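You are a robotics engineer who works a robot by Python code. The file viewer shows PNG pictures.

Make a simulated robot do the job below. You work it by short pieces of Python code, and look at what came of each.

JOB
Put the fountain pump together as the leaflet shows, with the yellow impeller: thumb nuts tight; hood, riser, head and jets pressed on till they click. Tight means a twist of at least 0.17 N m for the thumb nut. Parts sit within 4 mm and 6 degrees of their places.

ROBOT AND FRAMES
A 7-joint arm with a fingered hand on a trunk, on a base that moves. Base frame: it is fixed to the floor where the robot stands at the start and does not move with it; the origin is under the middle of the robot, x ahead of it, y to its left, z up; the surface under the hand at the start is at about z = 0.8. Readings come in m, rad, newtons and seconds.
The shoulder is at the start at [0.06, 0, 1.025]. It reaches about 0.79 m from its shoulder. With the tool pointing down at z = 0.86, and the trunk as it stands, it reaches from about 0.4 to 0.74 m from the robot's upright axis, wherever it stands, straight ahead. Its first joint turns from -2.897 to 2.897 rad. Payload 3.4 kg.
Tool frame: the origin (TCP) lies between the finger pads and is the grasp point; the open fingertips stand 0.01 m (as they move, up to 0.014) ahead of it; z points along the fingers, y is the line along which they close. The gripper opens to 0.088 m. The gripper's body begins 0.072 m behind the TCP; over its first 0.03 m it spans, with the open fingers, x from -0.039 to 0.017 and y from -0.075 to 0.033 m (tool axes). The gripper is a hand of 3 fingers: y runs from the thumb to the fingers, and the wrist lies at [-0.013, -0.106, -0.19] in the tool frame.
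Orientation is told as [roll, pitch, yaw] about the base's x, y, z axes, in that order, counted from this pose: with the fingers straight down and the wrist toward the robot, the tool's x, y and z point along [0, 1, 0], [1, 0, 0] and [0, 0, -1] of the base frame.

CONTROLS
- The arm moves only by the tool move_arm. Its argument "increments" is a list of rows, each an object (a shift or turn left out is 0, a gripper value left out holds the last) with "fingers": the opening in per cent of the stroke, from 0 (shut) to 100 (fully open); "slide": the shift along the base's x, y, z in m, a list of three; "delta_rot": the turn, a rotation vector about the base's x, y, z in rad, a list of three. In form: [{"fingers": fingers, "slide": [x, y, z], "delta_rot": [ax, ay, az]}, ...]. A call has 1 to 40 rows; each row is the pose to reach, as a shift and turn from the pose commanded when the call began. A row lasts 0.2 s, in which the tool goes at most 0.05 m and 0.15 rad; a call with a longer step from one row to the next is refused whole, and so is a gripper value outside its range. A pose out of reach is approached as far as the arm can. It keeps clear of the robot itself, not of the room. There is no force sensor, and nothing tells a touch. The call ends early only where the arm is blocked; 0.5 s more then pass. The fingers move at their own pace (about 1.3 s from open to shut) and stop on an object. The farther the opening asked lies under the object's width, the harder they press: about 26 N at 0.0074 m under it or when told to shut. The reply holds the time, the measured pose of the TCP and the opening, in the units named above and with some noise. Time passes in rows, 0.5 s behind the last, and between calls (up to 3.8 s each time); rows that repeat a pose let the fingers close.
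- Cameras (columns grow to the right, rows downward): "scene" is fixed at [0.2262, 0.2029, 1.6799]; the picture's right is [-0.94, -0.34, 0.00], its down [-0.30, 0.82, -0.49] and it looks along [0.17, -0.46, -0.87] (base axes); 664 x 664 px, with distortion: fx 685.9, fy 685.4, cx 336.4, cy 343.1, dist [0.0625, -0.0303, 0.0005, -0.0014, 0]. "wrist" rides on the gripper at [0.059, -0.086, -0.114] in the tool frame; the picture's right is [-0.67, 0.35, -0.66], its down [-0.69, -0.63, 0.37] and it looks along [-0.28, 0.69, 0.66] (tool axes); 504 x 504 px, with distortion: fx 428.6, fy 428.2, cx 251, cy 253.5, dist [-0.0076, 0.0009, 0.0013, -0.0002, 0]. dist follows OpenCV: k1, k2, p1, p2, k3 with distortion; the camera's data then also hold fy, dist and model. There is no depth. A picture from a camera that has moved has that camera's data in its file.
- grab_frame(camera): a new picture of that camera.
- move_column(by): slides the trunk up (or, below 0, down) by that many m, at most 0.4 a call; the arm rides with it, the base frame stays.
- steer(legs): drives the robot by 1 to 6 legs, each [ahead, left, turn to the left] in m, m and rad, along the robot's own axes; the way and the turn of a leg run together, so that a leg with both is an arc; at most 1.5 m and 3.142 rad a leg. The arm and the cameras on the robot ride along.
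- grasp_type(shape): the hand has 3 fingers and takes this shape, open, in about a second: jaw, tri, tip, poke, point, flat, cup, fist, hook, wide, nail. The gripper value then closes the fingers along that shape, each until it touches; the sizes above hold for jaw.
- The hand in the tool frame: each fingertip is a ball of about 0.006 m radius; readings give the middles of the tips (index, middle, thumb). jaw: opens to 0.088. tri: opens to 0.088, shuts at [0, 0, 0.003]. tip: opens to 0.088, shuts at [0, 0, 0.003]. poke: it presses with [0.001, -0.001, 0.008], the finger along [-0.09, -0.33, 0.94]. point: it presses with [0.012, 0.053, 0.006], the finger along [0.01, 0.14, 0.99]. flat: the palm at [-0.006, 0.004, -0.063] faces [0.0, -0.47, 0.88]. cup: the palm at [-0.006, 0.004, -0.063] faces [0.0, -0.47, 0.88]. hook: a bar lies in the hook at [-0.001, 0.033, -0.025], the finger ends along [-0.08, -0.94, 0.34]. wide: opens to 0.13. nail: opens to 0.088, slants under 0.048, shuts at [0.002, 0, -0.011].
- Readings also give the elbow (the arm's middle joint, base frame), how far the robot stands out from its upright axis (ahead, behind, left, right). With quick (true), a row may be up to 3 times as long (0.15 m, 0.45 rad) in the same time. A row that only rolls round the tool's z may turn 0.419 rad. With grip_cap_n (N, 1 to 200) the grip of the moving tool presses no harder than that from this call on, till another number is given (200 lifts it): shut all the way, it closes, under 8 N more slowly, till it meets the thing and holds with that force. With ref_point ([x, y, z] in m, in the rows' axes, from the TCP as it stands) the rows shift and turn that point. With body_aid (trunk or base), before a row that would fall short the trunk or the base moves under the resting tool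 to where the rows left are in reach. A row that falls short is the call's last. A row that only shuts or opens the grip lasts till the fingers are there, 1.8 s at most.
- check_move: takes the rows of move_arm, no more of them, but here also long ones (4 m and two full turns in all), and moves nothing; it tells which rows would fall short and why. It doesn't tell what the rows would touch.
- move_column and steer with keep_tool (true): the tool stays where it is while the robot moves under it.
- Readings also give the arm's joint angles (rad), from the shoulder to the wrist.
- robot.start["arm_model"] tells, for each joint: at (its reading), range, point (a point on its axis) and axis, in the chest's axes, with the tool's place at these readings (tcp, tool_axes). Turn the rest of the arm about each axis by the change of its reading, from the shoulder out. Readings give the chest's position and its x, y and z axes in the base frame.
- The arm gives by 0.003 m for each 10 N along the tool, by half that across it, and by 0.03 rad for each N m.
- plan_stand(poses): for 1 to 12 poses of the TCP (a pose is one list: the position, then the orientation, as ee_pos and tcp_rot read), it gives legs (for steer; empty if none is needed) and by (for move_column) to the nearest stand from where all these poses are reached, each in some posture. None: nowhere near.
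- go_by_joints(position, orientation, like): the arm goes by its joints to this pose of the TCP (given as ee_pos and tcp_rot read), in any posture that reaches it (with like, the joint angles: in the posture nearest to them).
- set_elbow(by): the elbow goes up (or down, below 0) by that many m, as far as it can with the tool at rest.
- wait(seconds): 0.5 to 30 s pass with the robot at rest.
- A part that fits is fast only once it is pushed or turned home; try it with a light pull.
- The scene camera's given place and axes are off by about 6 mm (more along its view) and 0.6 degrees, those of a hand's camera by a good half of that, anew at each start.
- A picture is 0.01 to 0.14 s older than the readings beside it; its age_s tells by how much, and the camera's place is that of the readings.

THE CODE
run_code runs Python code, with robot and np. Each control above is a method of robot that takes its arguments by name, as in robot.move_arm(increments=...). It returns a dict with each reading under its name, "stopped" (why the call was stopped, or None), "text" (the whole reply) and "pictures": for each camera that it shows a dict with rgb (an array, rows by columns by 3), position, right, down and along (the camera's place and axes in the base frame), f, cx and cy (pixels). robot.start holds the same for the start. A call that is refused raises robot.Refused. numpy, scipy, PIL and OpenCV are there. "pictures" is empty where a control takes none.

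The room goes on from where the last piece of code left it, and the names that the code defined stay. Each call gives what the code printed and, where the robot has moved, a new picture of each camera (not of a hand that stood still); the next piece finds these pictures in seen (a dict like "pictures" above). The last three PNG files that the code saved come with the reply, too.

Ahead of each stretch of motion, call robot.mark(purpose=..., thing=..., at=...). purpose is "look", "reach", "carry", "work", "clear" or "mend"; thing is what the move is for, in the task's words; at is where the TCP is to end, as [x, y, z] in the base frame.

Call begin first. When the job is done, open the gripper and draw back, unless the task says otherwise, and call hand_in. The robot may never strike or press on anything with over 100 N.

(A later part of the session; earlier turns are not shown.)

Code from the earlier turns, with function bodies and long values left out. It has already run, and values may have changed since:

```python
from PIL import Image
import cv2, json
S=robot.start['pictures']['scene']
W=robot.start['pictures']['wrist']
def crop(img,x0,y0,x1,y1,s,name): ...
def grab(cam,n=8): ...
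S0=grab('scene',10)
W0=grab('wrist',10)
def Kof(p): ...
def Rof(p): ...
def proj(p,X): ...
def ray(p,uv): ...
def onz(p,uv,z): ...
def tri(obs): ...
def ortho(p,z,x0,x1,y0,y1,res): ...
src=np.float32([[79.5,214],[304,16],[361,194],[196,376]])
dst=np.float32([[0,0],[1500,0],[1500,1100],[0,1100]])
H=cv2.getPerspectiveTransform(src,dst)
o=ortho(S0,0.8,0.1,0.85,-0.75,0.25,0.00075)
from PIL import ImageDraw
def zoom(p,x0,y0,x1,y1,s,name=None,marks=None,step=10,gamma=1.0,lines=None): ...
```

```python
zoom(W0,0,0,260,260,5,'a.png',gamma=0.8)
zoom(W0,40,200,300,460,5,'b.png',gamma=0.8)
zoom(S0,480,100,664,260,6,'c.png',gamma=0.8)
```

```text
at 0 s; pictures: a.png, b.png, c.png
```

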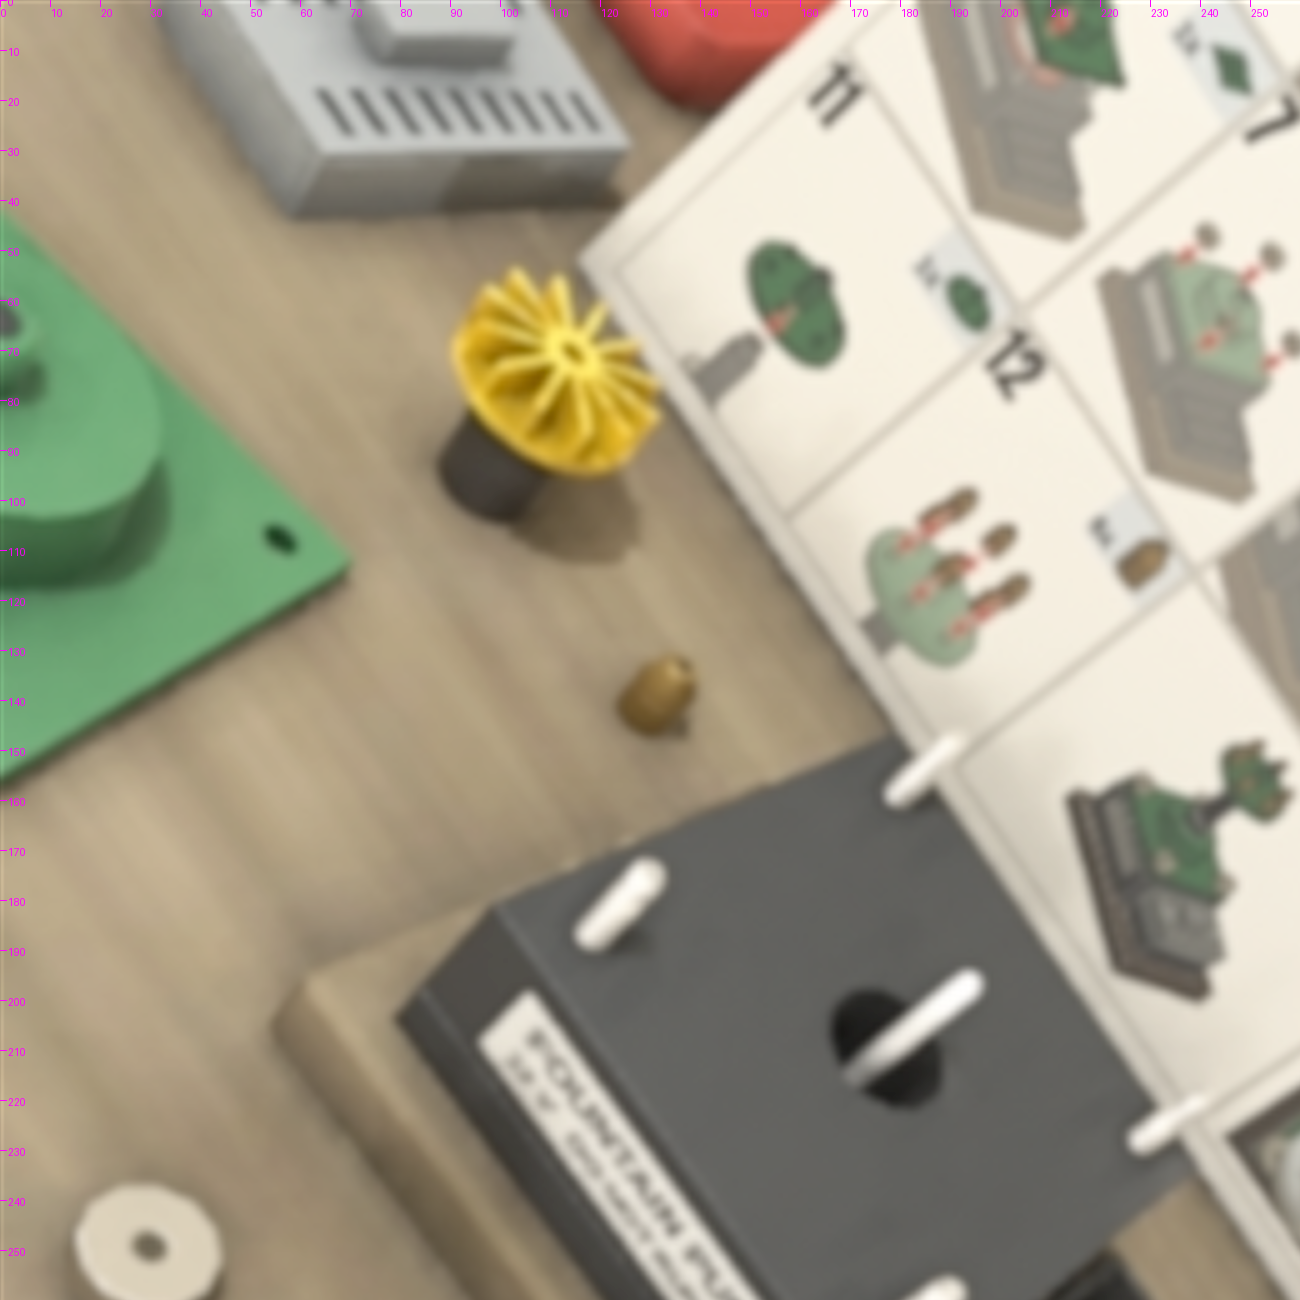

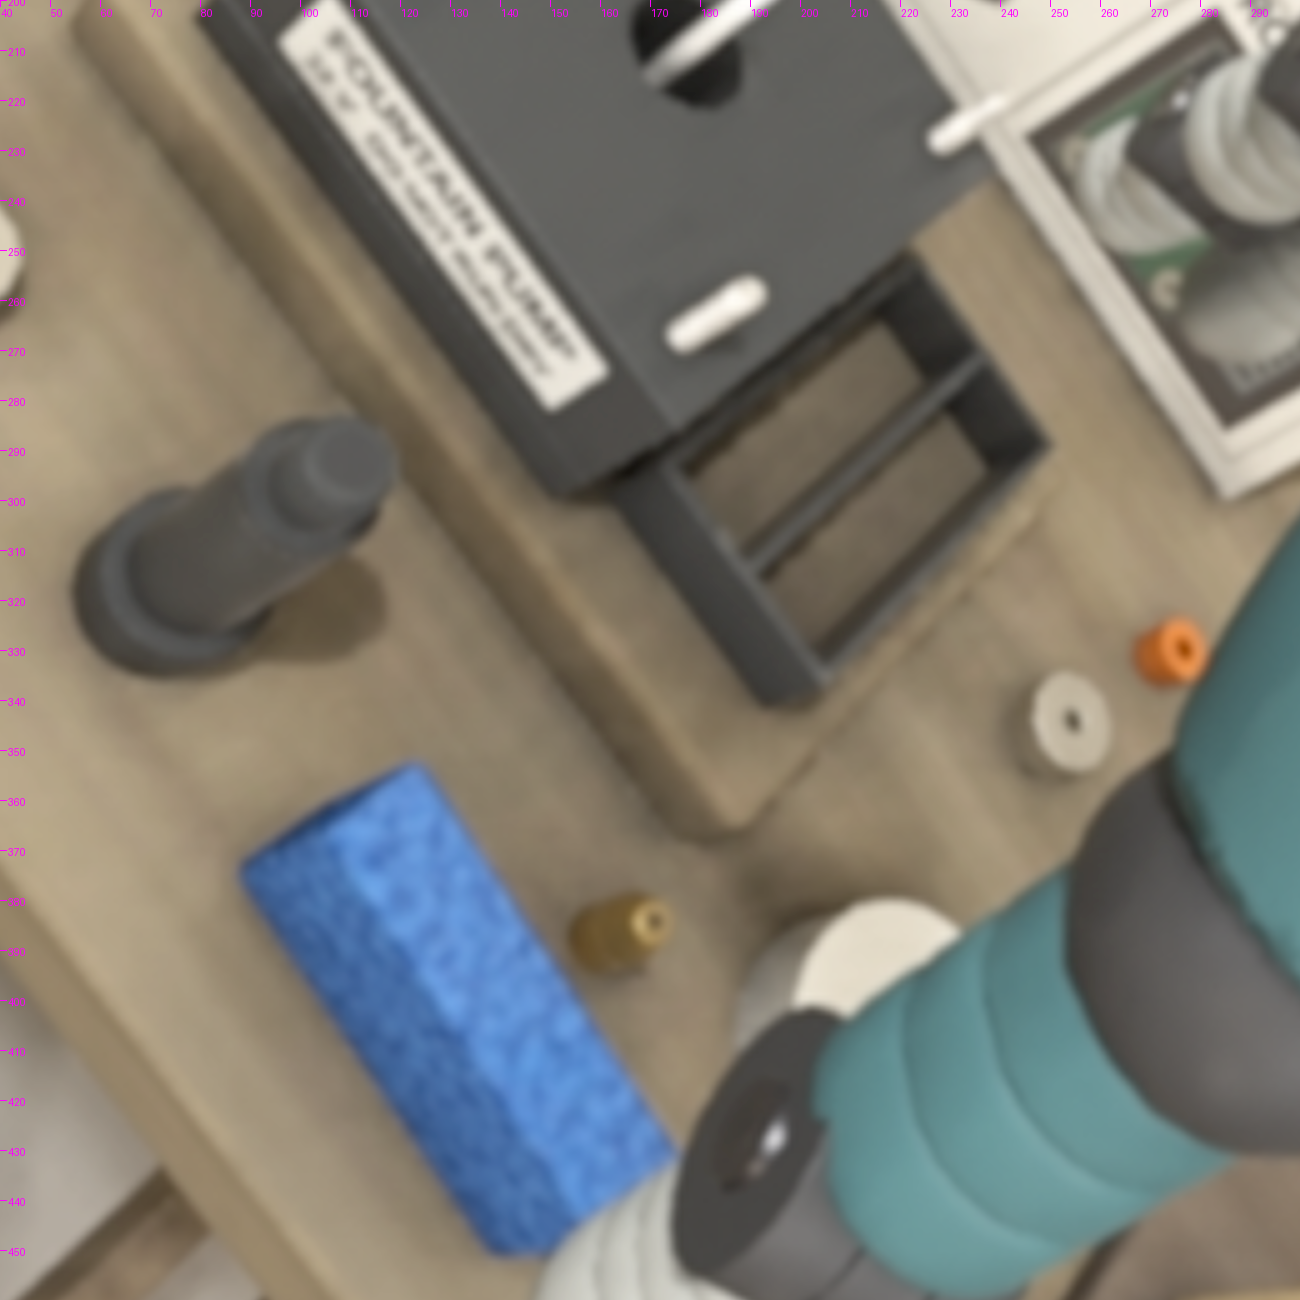

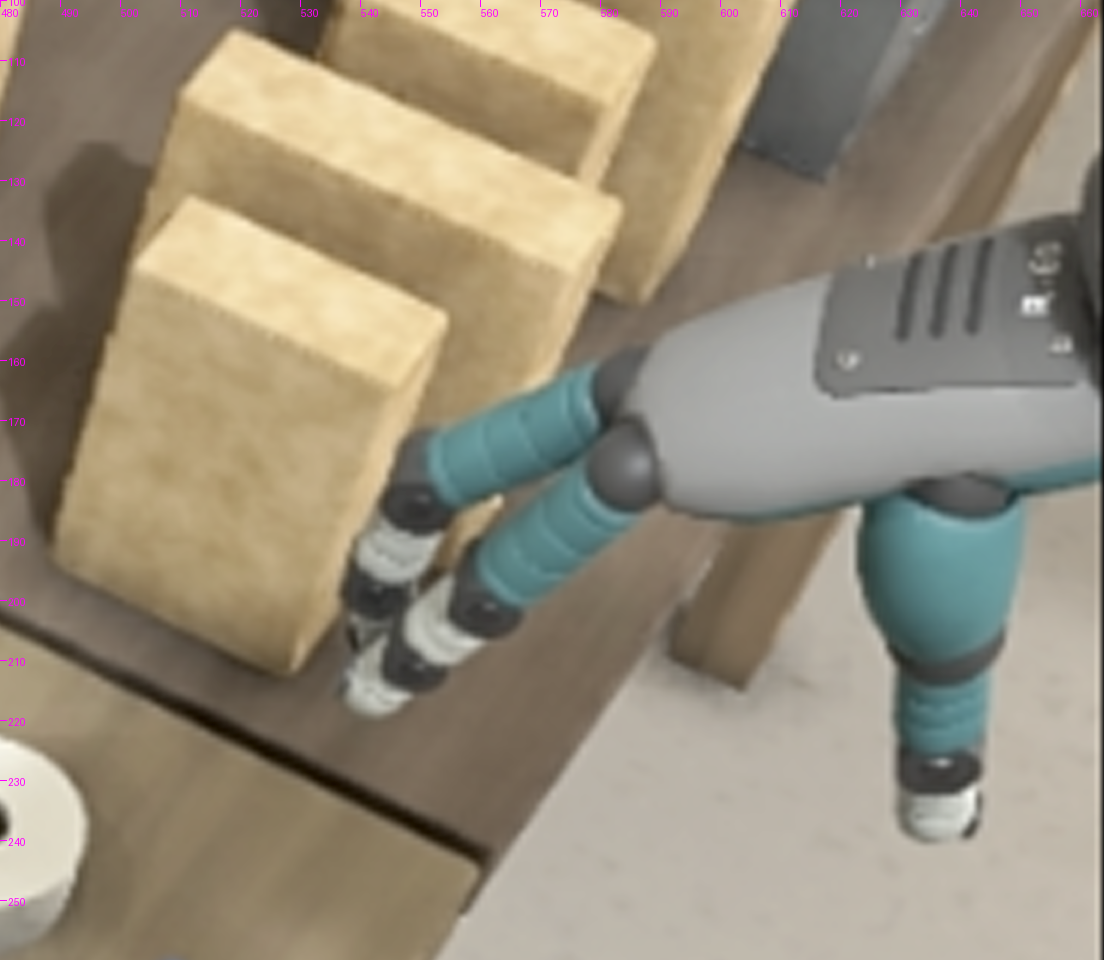

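```python
np.set_printoptions(precision=4,suppress=True,linewidth=160)
FS={'nutA':(427.8,370.6),'nutB':(416.9,216.6),'bush':(395.1,199.2),'jetC':(475.2,270.4),'jetA':(288.5,334.3),'imp':(256.9,359.0),
 'covh1':(301.6,394.9),'shaft':(373.3,271.2),'sFL':(384.0,314.0),'sFR':(420.8,266.0),'riser':(462.6,308.3),'covtop':(319.8,424.6),
 'leafBL':(195.8,375.6),'leafBR':(360.6,193.3),'well':(372.3,283.9),'bFL':(384.6,333.8),'bFR':(431.5,274.5),'fFR':(444.2,252.6),'fBR':(389.0,223.3),'hoodc':(225,410.5),'hoodd':(172,371.2),
 'blue1':(476.0,299.2),'blue2':(508.6,260.3),'sBL':(325.3,281),'sBR':(363.3,235.8),'cup':(476,236.4),'nutC':(93.6,298),'jetB':(320.7,254.5),'jetD':(415.3,403.2),
 'covh2':(365.7,417.8),'covh3':(340.8,480.9),'covh4':(273.9,455.6),'headtop':(276.3,545.2)}
FW={'nutA':(29.9,249.3),'nutB':(254.5,343.9),'bush':(276.8,329.7),'jetC':(170.8,384.1),'jetA':(135.6,134.0),'imp':(114.6,70.4),
 'covh1':(56.3,107.8),'shaft':(194.0,197.0),'sFL':(129.5,175.0),'sFR':(190.0,258.6),'riser':(110.3,292.3),'covtop':(0.5,63.8),
 'leafBL':(115.5,51.8),'leafBR':(285.5,300),'well':(177.3,209.6),'bFL':(99.6,181.3),'bFR':(175.8,285.3),'fFR':(204.8,337.8),'fBR':(250.3,288.8),'hoodc':(64.5,30.3),'hoodd':(126.5,29.3),
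 'blue1':(123.8,352),'blue2':(175.5,431),'sBL':(190.5,148.5),'sBR':(239,220.5)}
for k in FW:
    X,e=tri([(S0,FS[k]),(W0,FW[k])]); print(k,X,e)
for k,uv in {'TL':(79.5,214),'TR':(304,16)}.items(): print(k,ray(S0,uv))
from scipy.spatial.transform import Rotation as Rot
R0=np.array([[0,1,0],[1,0,0],[0,0,-1.]]).T
def Rtool(rpy): return Rot.from_euler('xyz',rpy).as_matrix()@R0
st=robot.start
Rt=Rtool(st['tcp_rot']); tips=np.array(st['ee_pos'])+np.array(st['fingertips'])@Rt.T
print(proj(S0,tips),proj(W0,tips))
print('cam in tool',Rt.T@(W0['position']-st['ee_pos']),Rof(W0)@Rt)
import inspect
print([a for a in dir(robot) if not a.startswith('_')])
```

```text
nutA [ 0.2565 -0.2571  0.8207] [array([0.35, 0.62]), array([ 1.21, -0.19])]
nutB [ 0.351  -0.5157  0.8231] [array([-0.01,  0.92]), array([1.16, 0.1 ])]
bush [ 0.3952 -0.5398  0.8211] [array([-0.06,  1.02]), array([1.21, 0.15])]
jetC [ 0.2373 -0.4405  0.8306] [array([0.08, 0.36]), array([ 0.57, -0.05])]
jetA [ 0.46   -0.2397  0.8274] [array([0.53, 1.78]), array([ 2.24, -0.01])]
imp [ 0.4778 -0.174   0.8573] [array([0.46, 1.4 ]), array([1.79, 0.05])]
covh1 [ 0.4104 -0.1633  0.8143] [array([0.46, 1.04]), array([ 1.53, -0.02])]
shaft [ 0.3663 -0.3298  0.911 ] [array([0.17, 1.  ]), array([1.39, 0.02])]
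sFL [ 0.3316 -0.2723  0.9057] [array([0.36, 1.16]), array([ 1.81, -0.05])]
sFR [ 0.3083 -0.364   0.9063] [array([0.15, 0.9 ]), array([ 1.34, -0.02])]
riser [ 0.2367 -0.3286  0.8894] [array([0.16, 0.43]), array([ 0.79, -0.1 ])]
covtop [ 0.3649 -0.116   0.8534] [array([0.29, 0.56]), array([0.97, 0.01])]
leafBL [ 0.5616 -0.1405  0.8118] [array([0.58, 1.76]), array([2.02, 0.08])]
leafBR [ 0.4542 -0.5395  0.8133] [array([-0.05,  0.87]), array([0.97, 0.12])]
well [ 0.3661 -0.3292  0.8812] [array([0.21, 1.02]), array([ 1.42, -0.01])]
bFL [ 0.3239 -0.2578  0.8798] [array([0.64, 1.68]), array([ 2.72, -0.15])]
bFR [ 0.2927 -0.3738  0.8813] [array([0.12, 0.59]), array([ 0.9 , -0.04])]
fFR [ 0.2885 -0.4386  0.8539] [array([0.05, 0.44]), array([ 0.63, -0.01])]
fBR [ 0.3822 -0.4604  0.856 ] [array([0.03, 1.28]), array([1.59, 0.11])]
hoodc [ 0.4948 -0.0994  0.83  ] [array([0.65, 1.61]), array([2.12, 0.1 ])]
hoodd [ 0.5884 -0.1284  0.8305] [array([0.46, 1.49]), array([1.65, 0.09])]
blue1 [ 0.2233 -0.3774  0.8493] [array([0.11, 0.3 ]), array([ 0.52, -0.08])]
blue2 [ 0.1951 -0.4581  0.8527] [array([0.11, 0.51]), array([ 0.86, -0.09])]
sBL [ 0.4235 -0.2954  0.9045] [array([0.29, 1.59]), array([2.05, 0.04])]
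sBR [ 0.4002 -0.3869  0.9038] [array([0.13, 1.87]), array([2.38, 0.11])]
TL [[ 0.5289 -0.4522 -0.7181]]
TR [[ 0.3191 -0.7532 -0.5752]]
[[541.1339 215.426 ]
 [541.7664 207.1483]
 [634.2255 235.7409]] [[266.061  238.3258]
 [284.4892 258.0374]
 [164.4791 464.8182]]
cam in tool [ 0.0567 -0.0865 -0.1137] [[-0.6712  0.3472 -0.6549]
 [-0.6847 -0.629   0.3682]
 [-0.2841  0.6956  0.6599]]
['Refused', 'start']
at 0 s; pictures: none, as the robot has not moved
```

```python
r=robot.grab_frame(camera='wrist'); print({k:v for k,v in r.items() if k!='pictures'})
print([robot.grab_frame(camera='wrist')['pictures']['wrist']['position'] for i in range(3)])
AM=robot.start['arm_model']; q0=np.array(AM['at']); PT=np.array(AM['point']); AX=np.array(AM['axis']); AX/=np.linalg.norm(AX,axis=1,keepdims=True)
RNG=np.array(AM['range']); TCP0=np.array(AM['tcp']); TA=np.array(AM['tool_axes']).T
u_,s_,vt_=np.linalg.svd(TA); TA=u_@vt_
def fk(q,chest=np.array([-0.001,-0.0003,1.0251]),Rc=np.eye(3),full=False):
    R=np.eye(3); t=np.zeros(3); pts=[];axs=[]
    for i in range(7):
        pts.append(R@PT[i]+t); axs.append(R@AX[i])
        Ri=Rot.from_rotvec(AX[i]*(q[i]-q0[i])).as_matrix()
        t=R@(PT[i]-Ri@PT[i])+t; R=R@Ri
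    p=Rc@(R@TCP0+t)+chest; Rr=Rc@R@TA
    if full: return p,Rr,np.array(pts)@Rc.T+chest,np.array(axs)@Rc.T
    return p,Rr
def ik(p,R,q,chest=np.array([-0.001,-0.0003,1.0251]),Rc=np.eye(3),it=80):
    q=np.array(q,float); mid=RNG.mean(1); half=(RNG[:,1]-RNG[:,0])/2
    for k in range(it):
        pc,Rcur,pts,axs=fk(q,chest,Rc,True)
        e=np.r_[p-pc,0.3*Rot.from_matrix(R@Rcur.T).as_rotvec()]
        if np.linalg.norm(e)<1e-4: break
        J=np.r_[np.cross(axs,pc-pts).T,0.3*axs.T]
        Jp=J.T@np.linalg.inv(J@J.T+1e-4*np.eye(6))
        g=-((q-mid)/half)**7*0.15
        dq=Jp@e+(np.eye(7)-Jp@J)@g
        dq*=min(1,0.3/np.abs(dq).max()); q=np.clip(q+dq,RNG[:,0]+0.02,RNG[:,1]-0.02)
    return q,np.linalg.norm(e)
print(fk(np.array(st['joint angles'])))
def rows_to(p0,R0_,p1,R1):
    return [{'slide':list(map(float,np.array(p1)-p0)),'delta_rot':list(map(float,Rot.from_matrix(R1@R0_.T).as_rotvec()))}]
P={'imp':(0.478,-0.174,0.85),'shaft':(0.366,-0.33,0.90),'sFL':(0.3316,-0.272,0.9),'sFR':(0.308,-0.364,0.9),'sBL':(0.4235,-0.295,0.9),'sBR':(0.40,-0.387,0.9),'bush':(0.395,-0.54,0.82),'cup':(0.255,-0.51,0.83),'ring':(0.56,0.007,0.815),'cover':(0.365,-0.116,0.835),'yel':(0.47,0.04,0.84),'blue':(0.205,-0.42,0.84),'hood':(0.555,-0.09,0.835),'riser':(0.237,-0.33,0.87),'head':(0.363,0.04,0.84),'nutA':(0.2565,-0.257,0.82),'jetD':(0.26,-0.2,0.82),'nutC':(0.765,-0.208,0.82),'top':(0.366,-0.33,1.03)}
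for k,p in P.items():
    out=[]
    for sgn in (-1,1):
        q=q0.copy(); az=np.arctan2(p[1],p[0]-0.06)
        for a in np.linspace(0,1,8):
            q,e=ik(np.array(st['ee_pos'])*(1-a)+a*np.array(p),Rtool([0,0,0*a]),q)
        e0=e; last=0
        for yaw in np.arange(0,181,10)*sgn:
            q,e=ik(np.array(p),Rtool([0,0,np.radians(yaw)]),q)
            if e>1e-3: break
            last=yaw
        out.append(last)
    print(k,round(e0,4),out,round(np.degrees(az)))
```

```text
{'stopped': None, 'text': 'taken', 'taken': ''}
[array([ 0.0506, -0.2827,  1.2107]), array([ 0.0506, -0.2827,  1.2107]), array([ 0.0506, -0.2827,  1.2107])]
(array([ 0.1385, -0.3412,  1.0968]), array([[ 0.0012,  1.    ,  0.0001],
       [ 1.    , -0.0012, -0.0021],
       [-0.0021,  0.0001, -1.    ]]))
imp 0.0 [np.int64(-180), np.int64(150)] -23
shaft 0.0001 [np.int64(-180), np.int64(100)] -47
sFL 0.0 [np.int64(-180), np.int64(160)] -45
sFR 0.0 [np.int64(-180), np.int64(100)] -56
sBL 0.0 [np.int64(-170), np.int64(100)] -39
sBR 0.0 [np.int64(-160), np.int64(60)] -49
bush 0.0484 [0, 0] -58
cup 0.0 [np.int64(-170), np.int64(20)] -69
ring 0.0 [np.int64(-130), np.int64(120)] 1
cover 0.0031 [0, 0] -21
yel 0.0001 [np.int64(-180), np.int64(180)] 6
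blue 0.0001 [np.int64(-60), np.int64(120)] -71
hood 0.0 [np.int64(-140), np.int64(110)] -10
riser 0.0 [np.int64(-180), np.int64(150)] -62
head 0.1025 [0, 0] 8
nutA 0.0001 [np.int64(-20), np.int64(170)] -53
jetD 0.0126 [0, 0] -45
nutC 0.0963 [0, 0] -16
top 0.0 [np.int64(-150), np.int64(70)] -47
at 0 s; pictures: none, as the robot has not moved
```

```python
from scipy.spatial.transform import Slerp
from scipy.interpolate import PchipInterpolator
CMD={'p':np.array([0.138,-0.3408,1.097]),'R':R0.copy(),'f':100.0}
VIEWS={'S0':S0,'W0':W0}; LOG=[]
def RY(yaw,pitch=0,roll=0): return Rtool(np.radians([roll,pitch,yaw]))
def pct(w): return float(np.clip(w/0.088*100,0,100))
def make_rows(wps,v=0.04,w=0.12,ease=2,minrows=1):
    # wps: list of (p,R or None,fingers or None); smooth path through them
    Ps=[CMD['p']];Rs=[CMD['R']];Fs=[CMD['f']]
    for wp in wps:
        wp=list(wp)+[None]*(3-len(wp))
        Ps.append(Ps[-1] if wp[0] is None else np.array(wp[0],float)); Rs.append(Rs[-1] if wp[1] is None else wp[1]); Fs.append(Fs[-1] if wp[2] is None else wp[2])
    d=[max(np.linalg.norm(Ps[i+1]-Ps[i])/v,Rot.from_matrix(Rs[i+1]@Rs[i].T).magnitude()/w,1e-3) for i in range(len(wps))]
    s=np.r_[0,np.cumsum(d)]
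    fp=PchipInterpolator(s,np.array(Ps)); fr=Slerp(s,Rot.from_matrix(np.array(Rs)))
    ss=np.linspace(0,s[-1],400); pp=fp(ss); rr=fr(ss)
    dl=np.maximum(np.linalg.norm(np.diff(pp,axis=0),axis=1)/v,(rr[1:]*rr[:-1].inv()).magnitude()/w)+1e-9
    L=np.r_[0,np.cumsum(dl)]
    n=max(minrows,int(np.ceil(L[-1]-1e-3)))
    while True:
        wt=np.array([min(1,(i+1)/(ease+1),(n-i)/(ease+1)) for i in range(n)])
        if L[-1]*wt.max()/wt.sum()<=1.001: break
        n+=1
    si=np.clip(np.interp(np.cumsum(wt)/wt.sum()*L[-1],L,ss),0,s[-1])
    return [(fp(x),fr(x).as_matrix(),float(np.interp(x,s,Fs))) for x in si]
def torows(poses):
    return [{'slide':[float(a) for a in p-CMD['p']],'delta_rot':[float(a) for a in Rot.from_matrix(R@CMD['R'].T).as_rotvec()],'fingers':float(np.clip(f,0,100))} for p,R,f in poses]
def show(r):
    print('t',r.get('t'),'ee',r.get('ee_pos'),'rot',np.round(np.degrees(r['tcp_rot']),1),'w',r['gripper_width'],'cmd',np.round(CMD['p'],4),'stopped',r['stopped'],'q',r['joint angles'])
def run(poses,quiet=False,**kw):
    global LAST
    r=None
    for i in range(0,len(poses),40):
        ch=poses[i:i+40]
        r=robot.move_arm(increments=torows(ch),**kw)
        CMD['p'],CMD['R'],CMD['f']=np.array(ch[-1][0]),ch[-1][1],ch[-1][2]
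        LAST=r; LOG.append(({k:v for k,v in r.items() if k!='pictures'},dict(CMD),{k:v for k,v in r['pictures'].get('wrist',{}).items() if k!='rgb'}))
        if r['stopped'] or 'short' in r['text']:
            print(r['text']); break
    if not quiet: show(r)
    return r
def go(wps,v=0.04,w=0.12,ease=2,minrows=1,hold=0,quiet=False,**kw):
    poses=make_rows(wps,v,w,ease,minrows); poses+= [poses[-1]]*hold
    return run(poses,quiet,**kw)
def check(wps,**kw):
    poses=make_rows(wps,**kw); k=max(1,int(np.ceil(len(poses)/40))); poses=poses[::-1][::k][::-1]
    r=robot.check_move(increments=torows(poses)); print(r['text']); return r
def snap(name,n=4,scene=False):
    p=grab('wrist',n); p['rd']={k:v for k,v in LAST.items() if k!='pictures'}; p['cmd']=dict(CMD); VIEWS['W'+name]=p
    if scene:
        s=grab('scene',n); s['rd']=p['rd']; s['cmd']=dict(CMD); s['w']='W'+name; VIEWS['S'+name]=s
    return p
check([((0.25,-0.295,1.04),RY(-5)),((0.35,-0.245,0.99),RY(-10)),((0.478,-0.174,0.92),RY(-15)),((0.478,-0.174,0.85),RY(-15))])
robot.mark(purpose='reach',thing='yellow impeller',at=[0.478,-0.174,0.853])
r=go([((0.25,-0.29,1.04),RY(-5),92)]); print(r['text']); snap('1',scene=True)
r=go([((0.345,-0.245,0.99),RY(-10),84)]); snap('2',scene=True)
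zoom(VIEWS['W1'],0,0,504,504,2.5,'a.png',step=20);zoom(VIEWS['W2'],0,0,504,504,2.5,'b.png',step=20)
```

```text
every row is in reach
fingertips at the last pose, as now bent (base frame): [[0.527, -0.182, 0.848], [0.524, -0.196, 0.847], [0.43, -0.161, 0.849]]
t 2.4 ee [0.2498, -0.2919, 1.039] rot [-0.1  0.1 -4.9] w 0.0794 cmd [ 0.25 -0.29  1.04] stopped None q [-0.007, -0.356, -1.103, 2.004, 0.276, 0.974, -1.157]
t: 2.4
ee_pos: [0.2498, -0.2919, 1.039]
tcp_rot: [-0.001, 0.001, -0.086]
gripper_width: 0.0794
shape: jaw
fingertips: [[0.0053, 0.0451, 0.0026], [-0.0096, 0.047, 0.0034], [-0.0006, -0.0473, 0.0019]]
joint angles: [-0.007, -0.356, -1.103, 2.004, 0.276, 0.974, -1.157]
elbow: [-0.0204, -0.0301, 1.2775]
joints allow a turn about the tool's z of: [3.665, -1.92]
trunk travel left (down, up): [-0.498, 0.092]
robot x, y, heading: [-0.0004, -0.0008, 0.0]
stands out: [0.314, 0.245, 0.237, 0.344]
chest position: [-0.0008, -0.0002, 1.0251]
chest axes: [[1.0, 0.0, 0.0009], [0.0, 1.0, -0.0001], [-0.0009, 0.0001, 1.0]]
t 3.8 ee [0.3439, -0.245, 0.9889] rot [ -0.1  -0.2 -10. ] w 0.0743 cmd [ 0.345 -0.245  0.99 ] stopped None q [-0.113, -0.197, -0.97, 2.147, 0.417, 0.639, -0.995]
at 4 s; pictures: scene, wrist, a.png, b.png
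```

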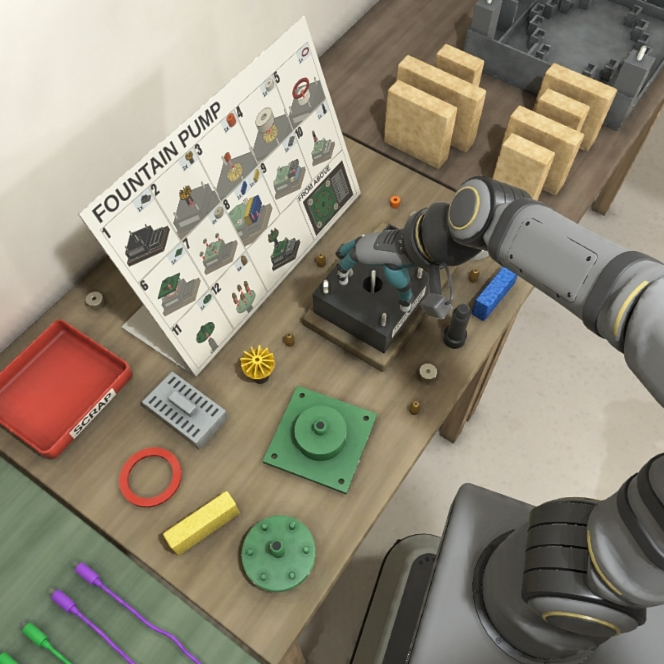

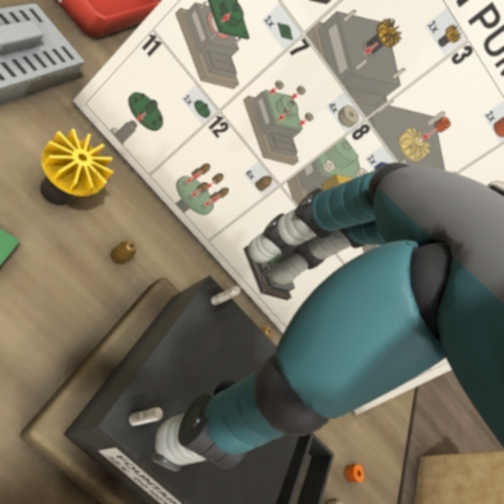

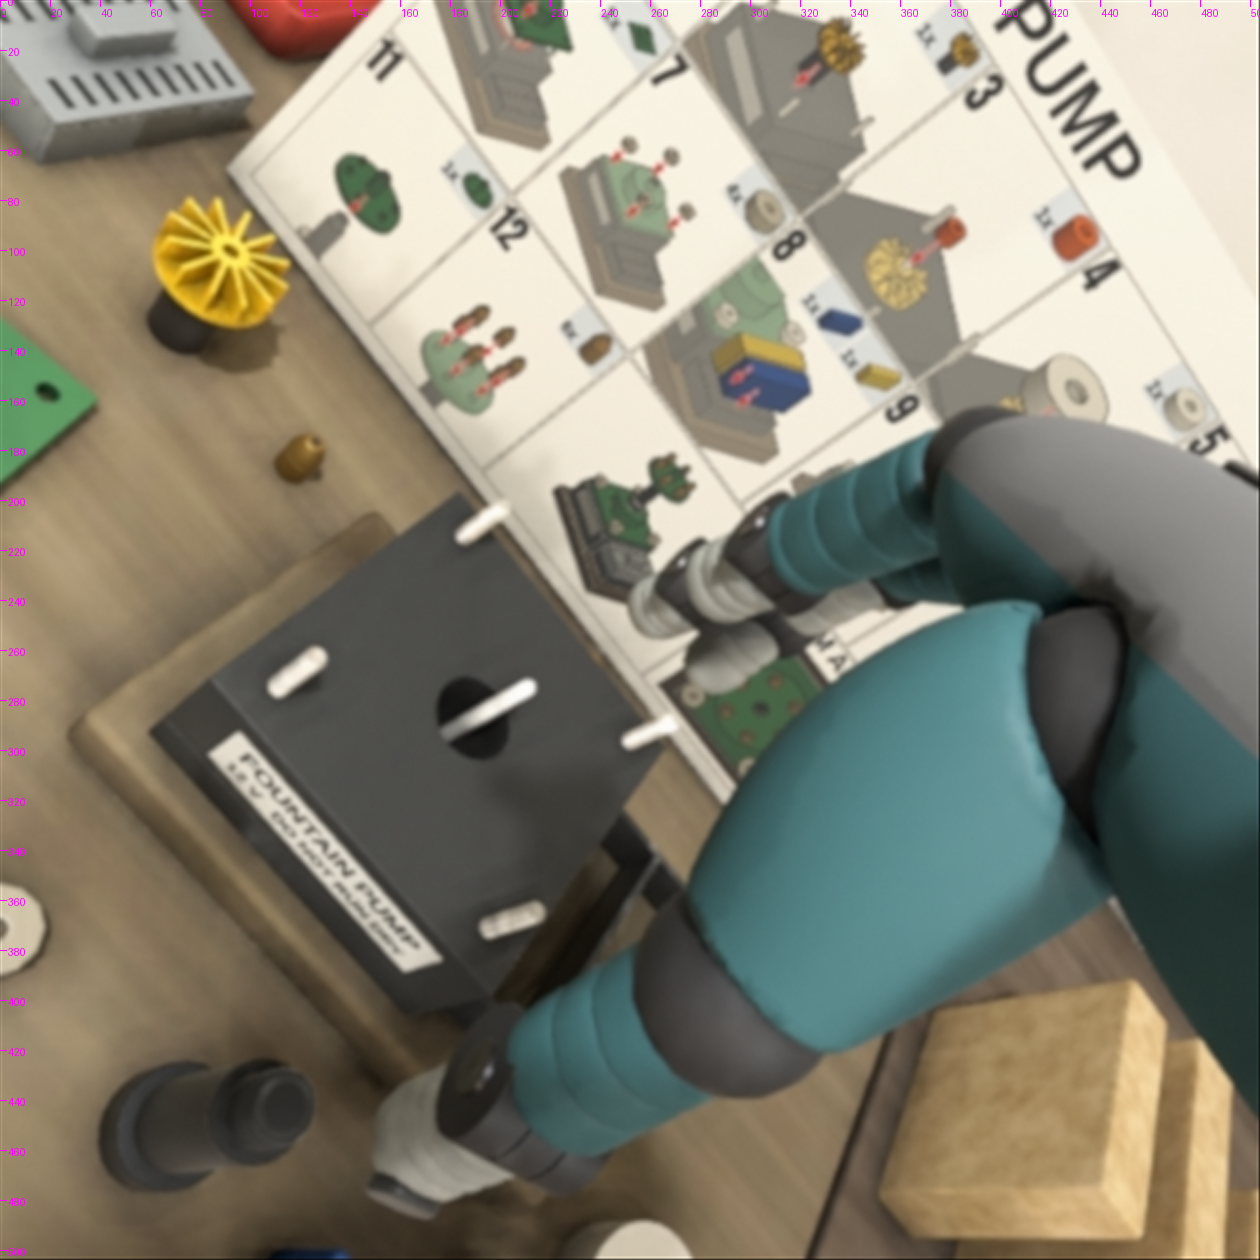

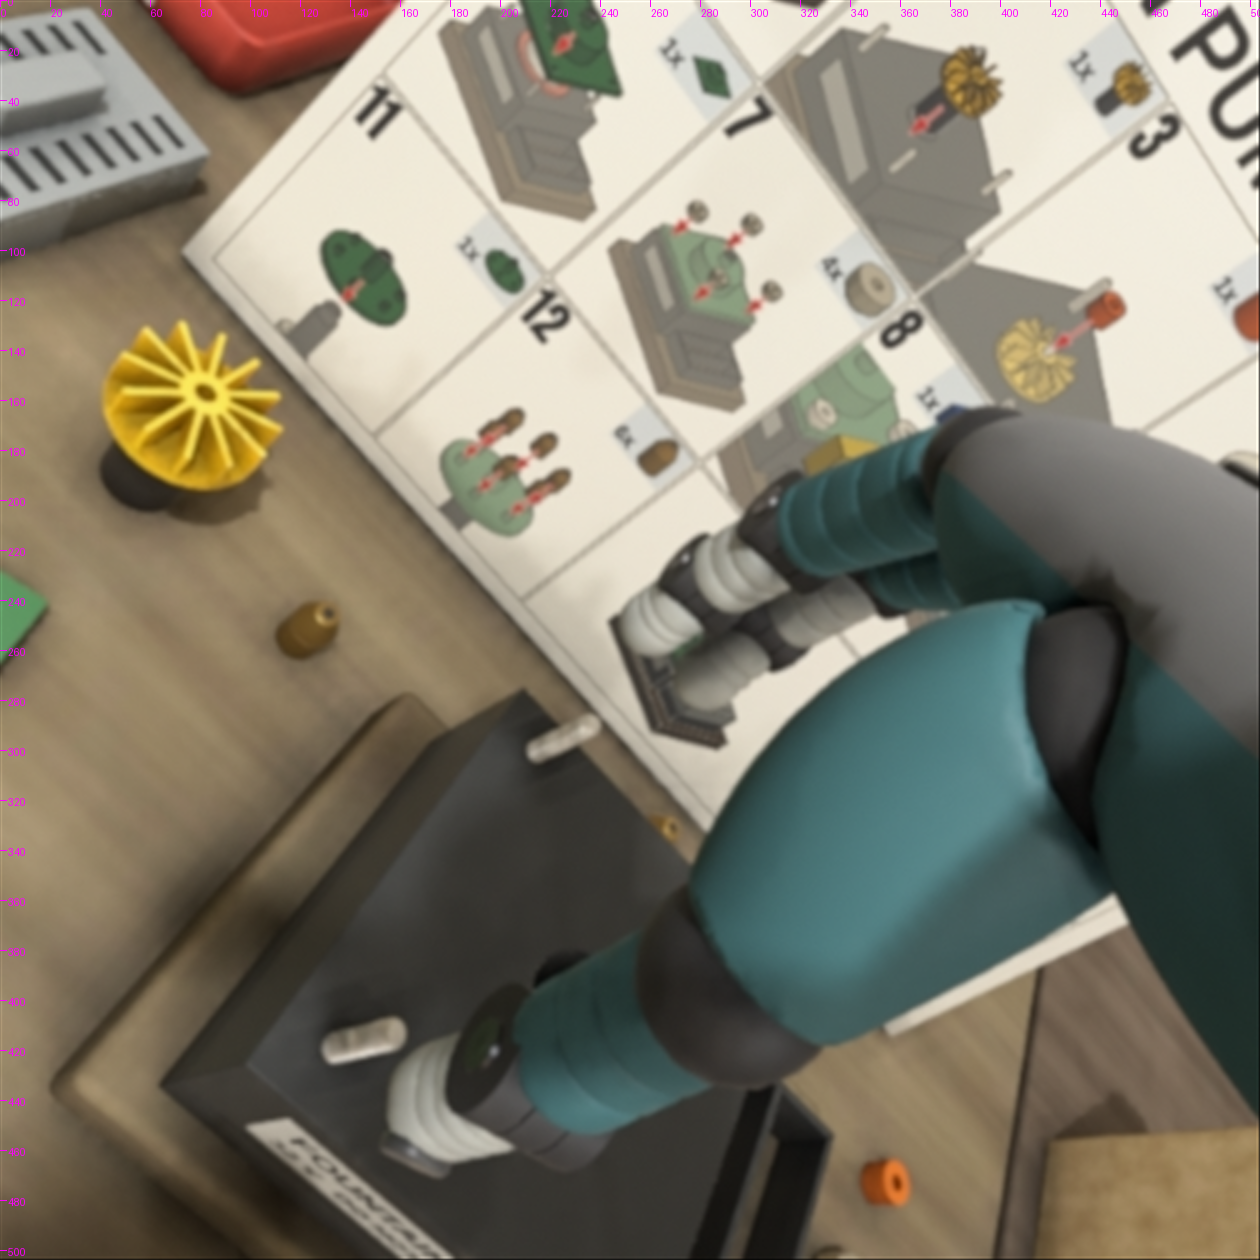

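```python
r=go([((0.42,-0.205,0.945),RY(-13),78)]); snap('3',scene=True)
r=go([((0.477,-0.175,0.895),RY(-15),73)]); snap('4',scene=True)
zoom(VIEWS['W3'],0,0,504,504,2.5,'a.png',step=20);zoom(VIEWS['W4'],0,0,504,504,2.5,'b.png',step=20)
zoom(VIEWS['S4'],200,270,400,420,6,'c.png')
for k in '1234':
    p=VIEWS['W'+k]; rd=p['rd']; Rt=Rtool(rd['tcp_rot']); Rc=np.array(rd['chest axes']).T
    pf,Rf=fk(np.array(rd['joint angles']),np.array(rd['chest position']),Rc)
    print(k,'cam-ee',Rt.T@(p['position']-rd['ee_pos']),'cam-cmd',p['cmd']['R'].T@(p['position']-p['cmd']['p']),'cam-fk',Rf.T@(p['position']-pf))
    M=Rof(W0)@R0
    print('   rot ee',np.degrees(Rot.from_matrix(M.T@Rof(p)@Rt).as_rotvec()),'cmd',np.degrees(Rot.from_matrix(M.T@Rof(p)@p['cmd']['R']).as_rotvec()),'fk',np.degrees(Rot.from_matrix(M.T@Rof(p)@Rf).as_rotvec()))
    print('   tips',rd['fingertips'],rd['gripper_width'])
```

```text
t 5.2 ee [0.4218, -0.2058, 0.9437] rot [ -0.2   0.2 -13.2] w 0.0701 cmd [ 0.42  -0.205  0.945] stopped None q [-0.244, 0.077, -0.911, 2.133, 0.735, 0.464, -1.002]
t 6.5 ee [0.4764, -0.1747, 0.8956] rot [  0.    0.3 -15.2] w 0.0655 cmd [ 0.477 -0.175  0.895] stopped None q [-0.194, 0.328, -0.733, 2.056, 1.072, 0.367, -1.108]
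1 cam-ee [ 0.0603 -0.0857 -0.1126] cam-cmd [ 0.0584 -0.0857 -0.1116] cam-fk [ 0.0594 -0.0882 -0.1131]
   rot ee [-0.1744 -0.0193  0.1148] cmd [-0.2317  0.0381  0.1873] fk [-0.0514  0.0638  0.1356]
   tips [[0.0053, 0.0451, 0.0026], [-0.0096, 0.047, 0.0034], [-0.0006, -0.0473, 0.0019]] 0.0794
2 cam-ee [ 0.0571 -0.0853 -0.1119] cam-cmd [ 0.0571 -0.0868 -0.1103] cam-fk [ 0.0582 -0.0877 -0.1127]
   rot ee [-0.0591 -0.0315 -0.0509] cmd [ 0.1701  0.0829 -0.0206] fk [ 0.0046 -0.1253 -0.0577]
   tips [[0.0052, 0.0419, 0.0026], [-0.009, 0.043, 0.0042], [0.0001, -0.0431, 0.0031]] 0.0743
3 cam-ee [ 0.0588 -0.0885 -0.1142] cam-cmd [ 0.0592 -0.086  -0.113 ] cam-fk [ 0.0573 -0.0881 -0.1151]
   rot ee [-0.1285 -0.0701  0.1819] cmd [-0.3008  0.1009 -0.0535] fk [-0.0488 -0.0048  0.0973]
   tips [[0.0047, 0.0398, 0.0044], [-0.0094, 0.0392, 0.003], [-0.0003, -0.0386, 0.0037]] 0.0701
4 cam-ee [ 0.058  -0.0862 -0.1127] cam-cmd [ 0.0584 -0.0861 -0.1137] cam-fk [ 0.0577 -0.087  -0.1141]
   rot ee [-0.1112 -0.0534  0.084 ] cmd [-0.3976 -0.0543 -0.0995] fk [-0.0045 -0.0789  0.1264]
   tips [[0.0047, 0.0385, 0.0039], [-0.0084, 0.0383, 0.0027], [-0.0003, -0.0386, 0.0037]] 0.0655
at 6 s; pictures: scene, wrist, a.png, b.png, c.png
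```

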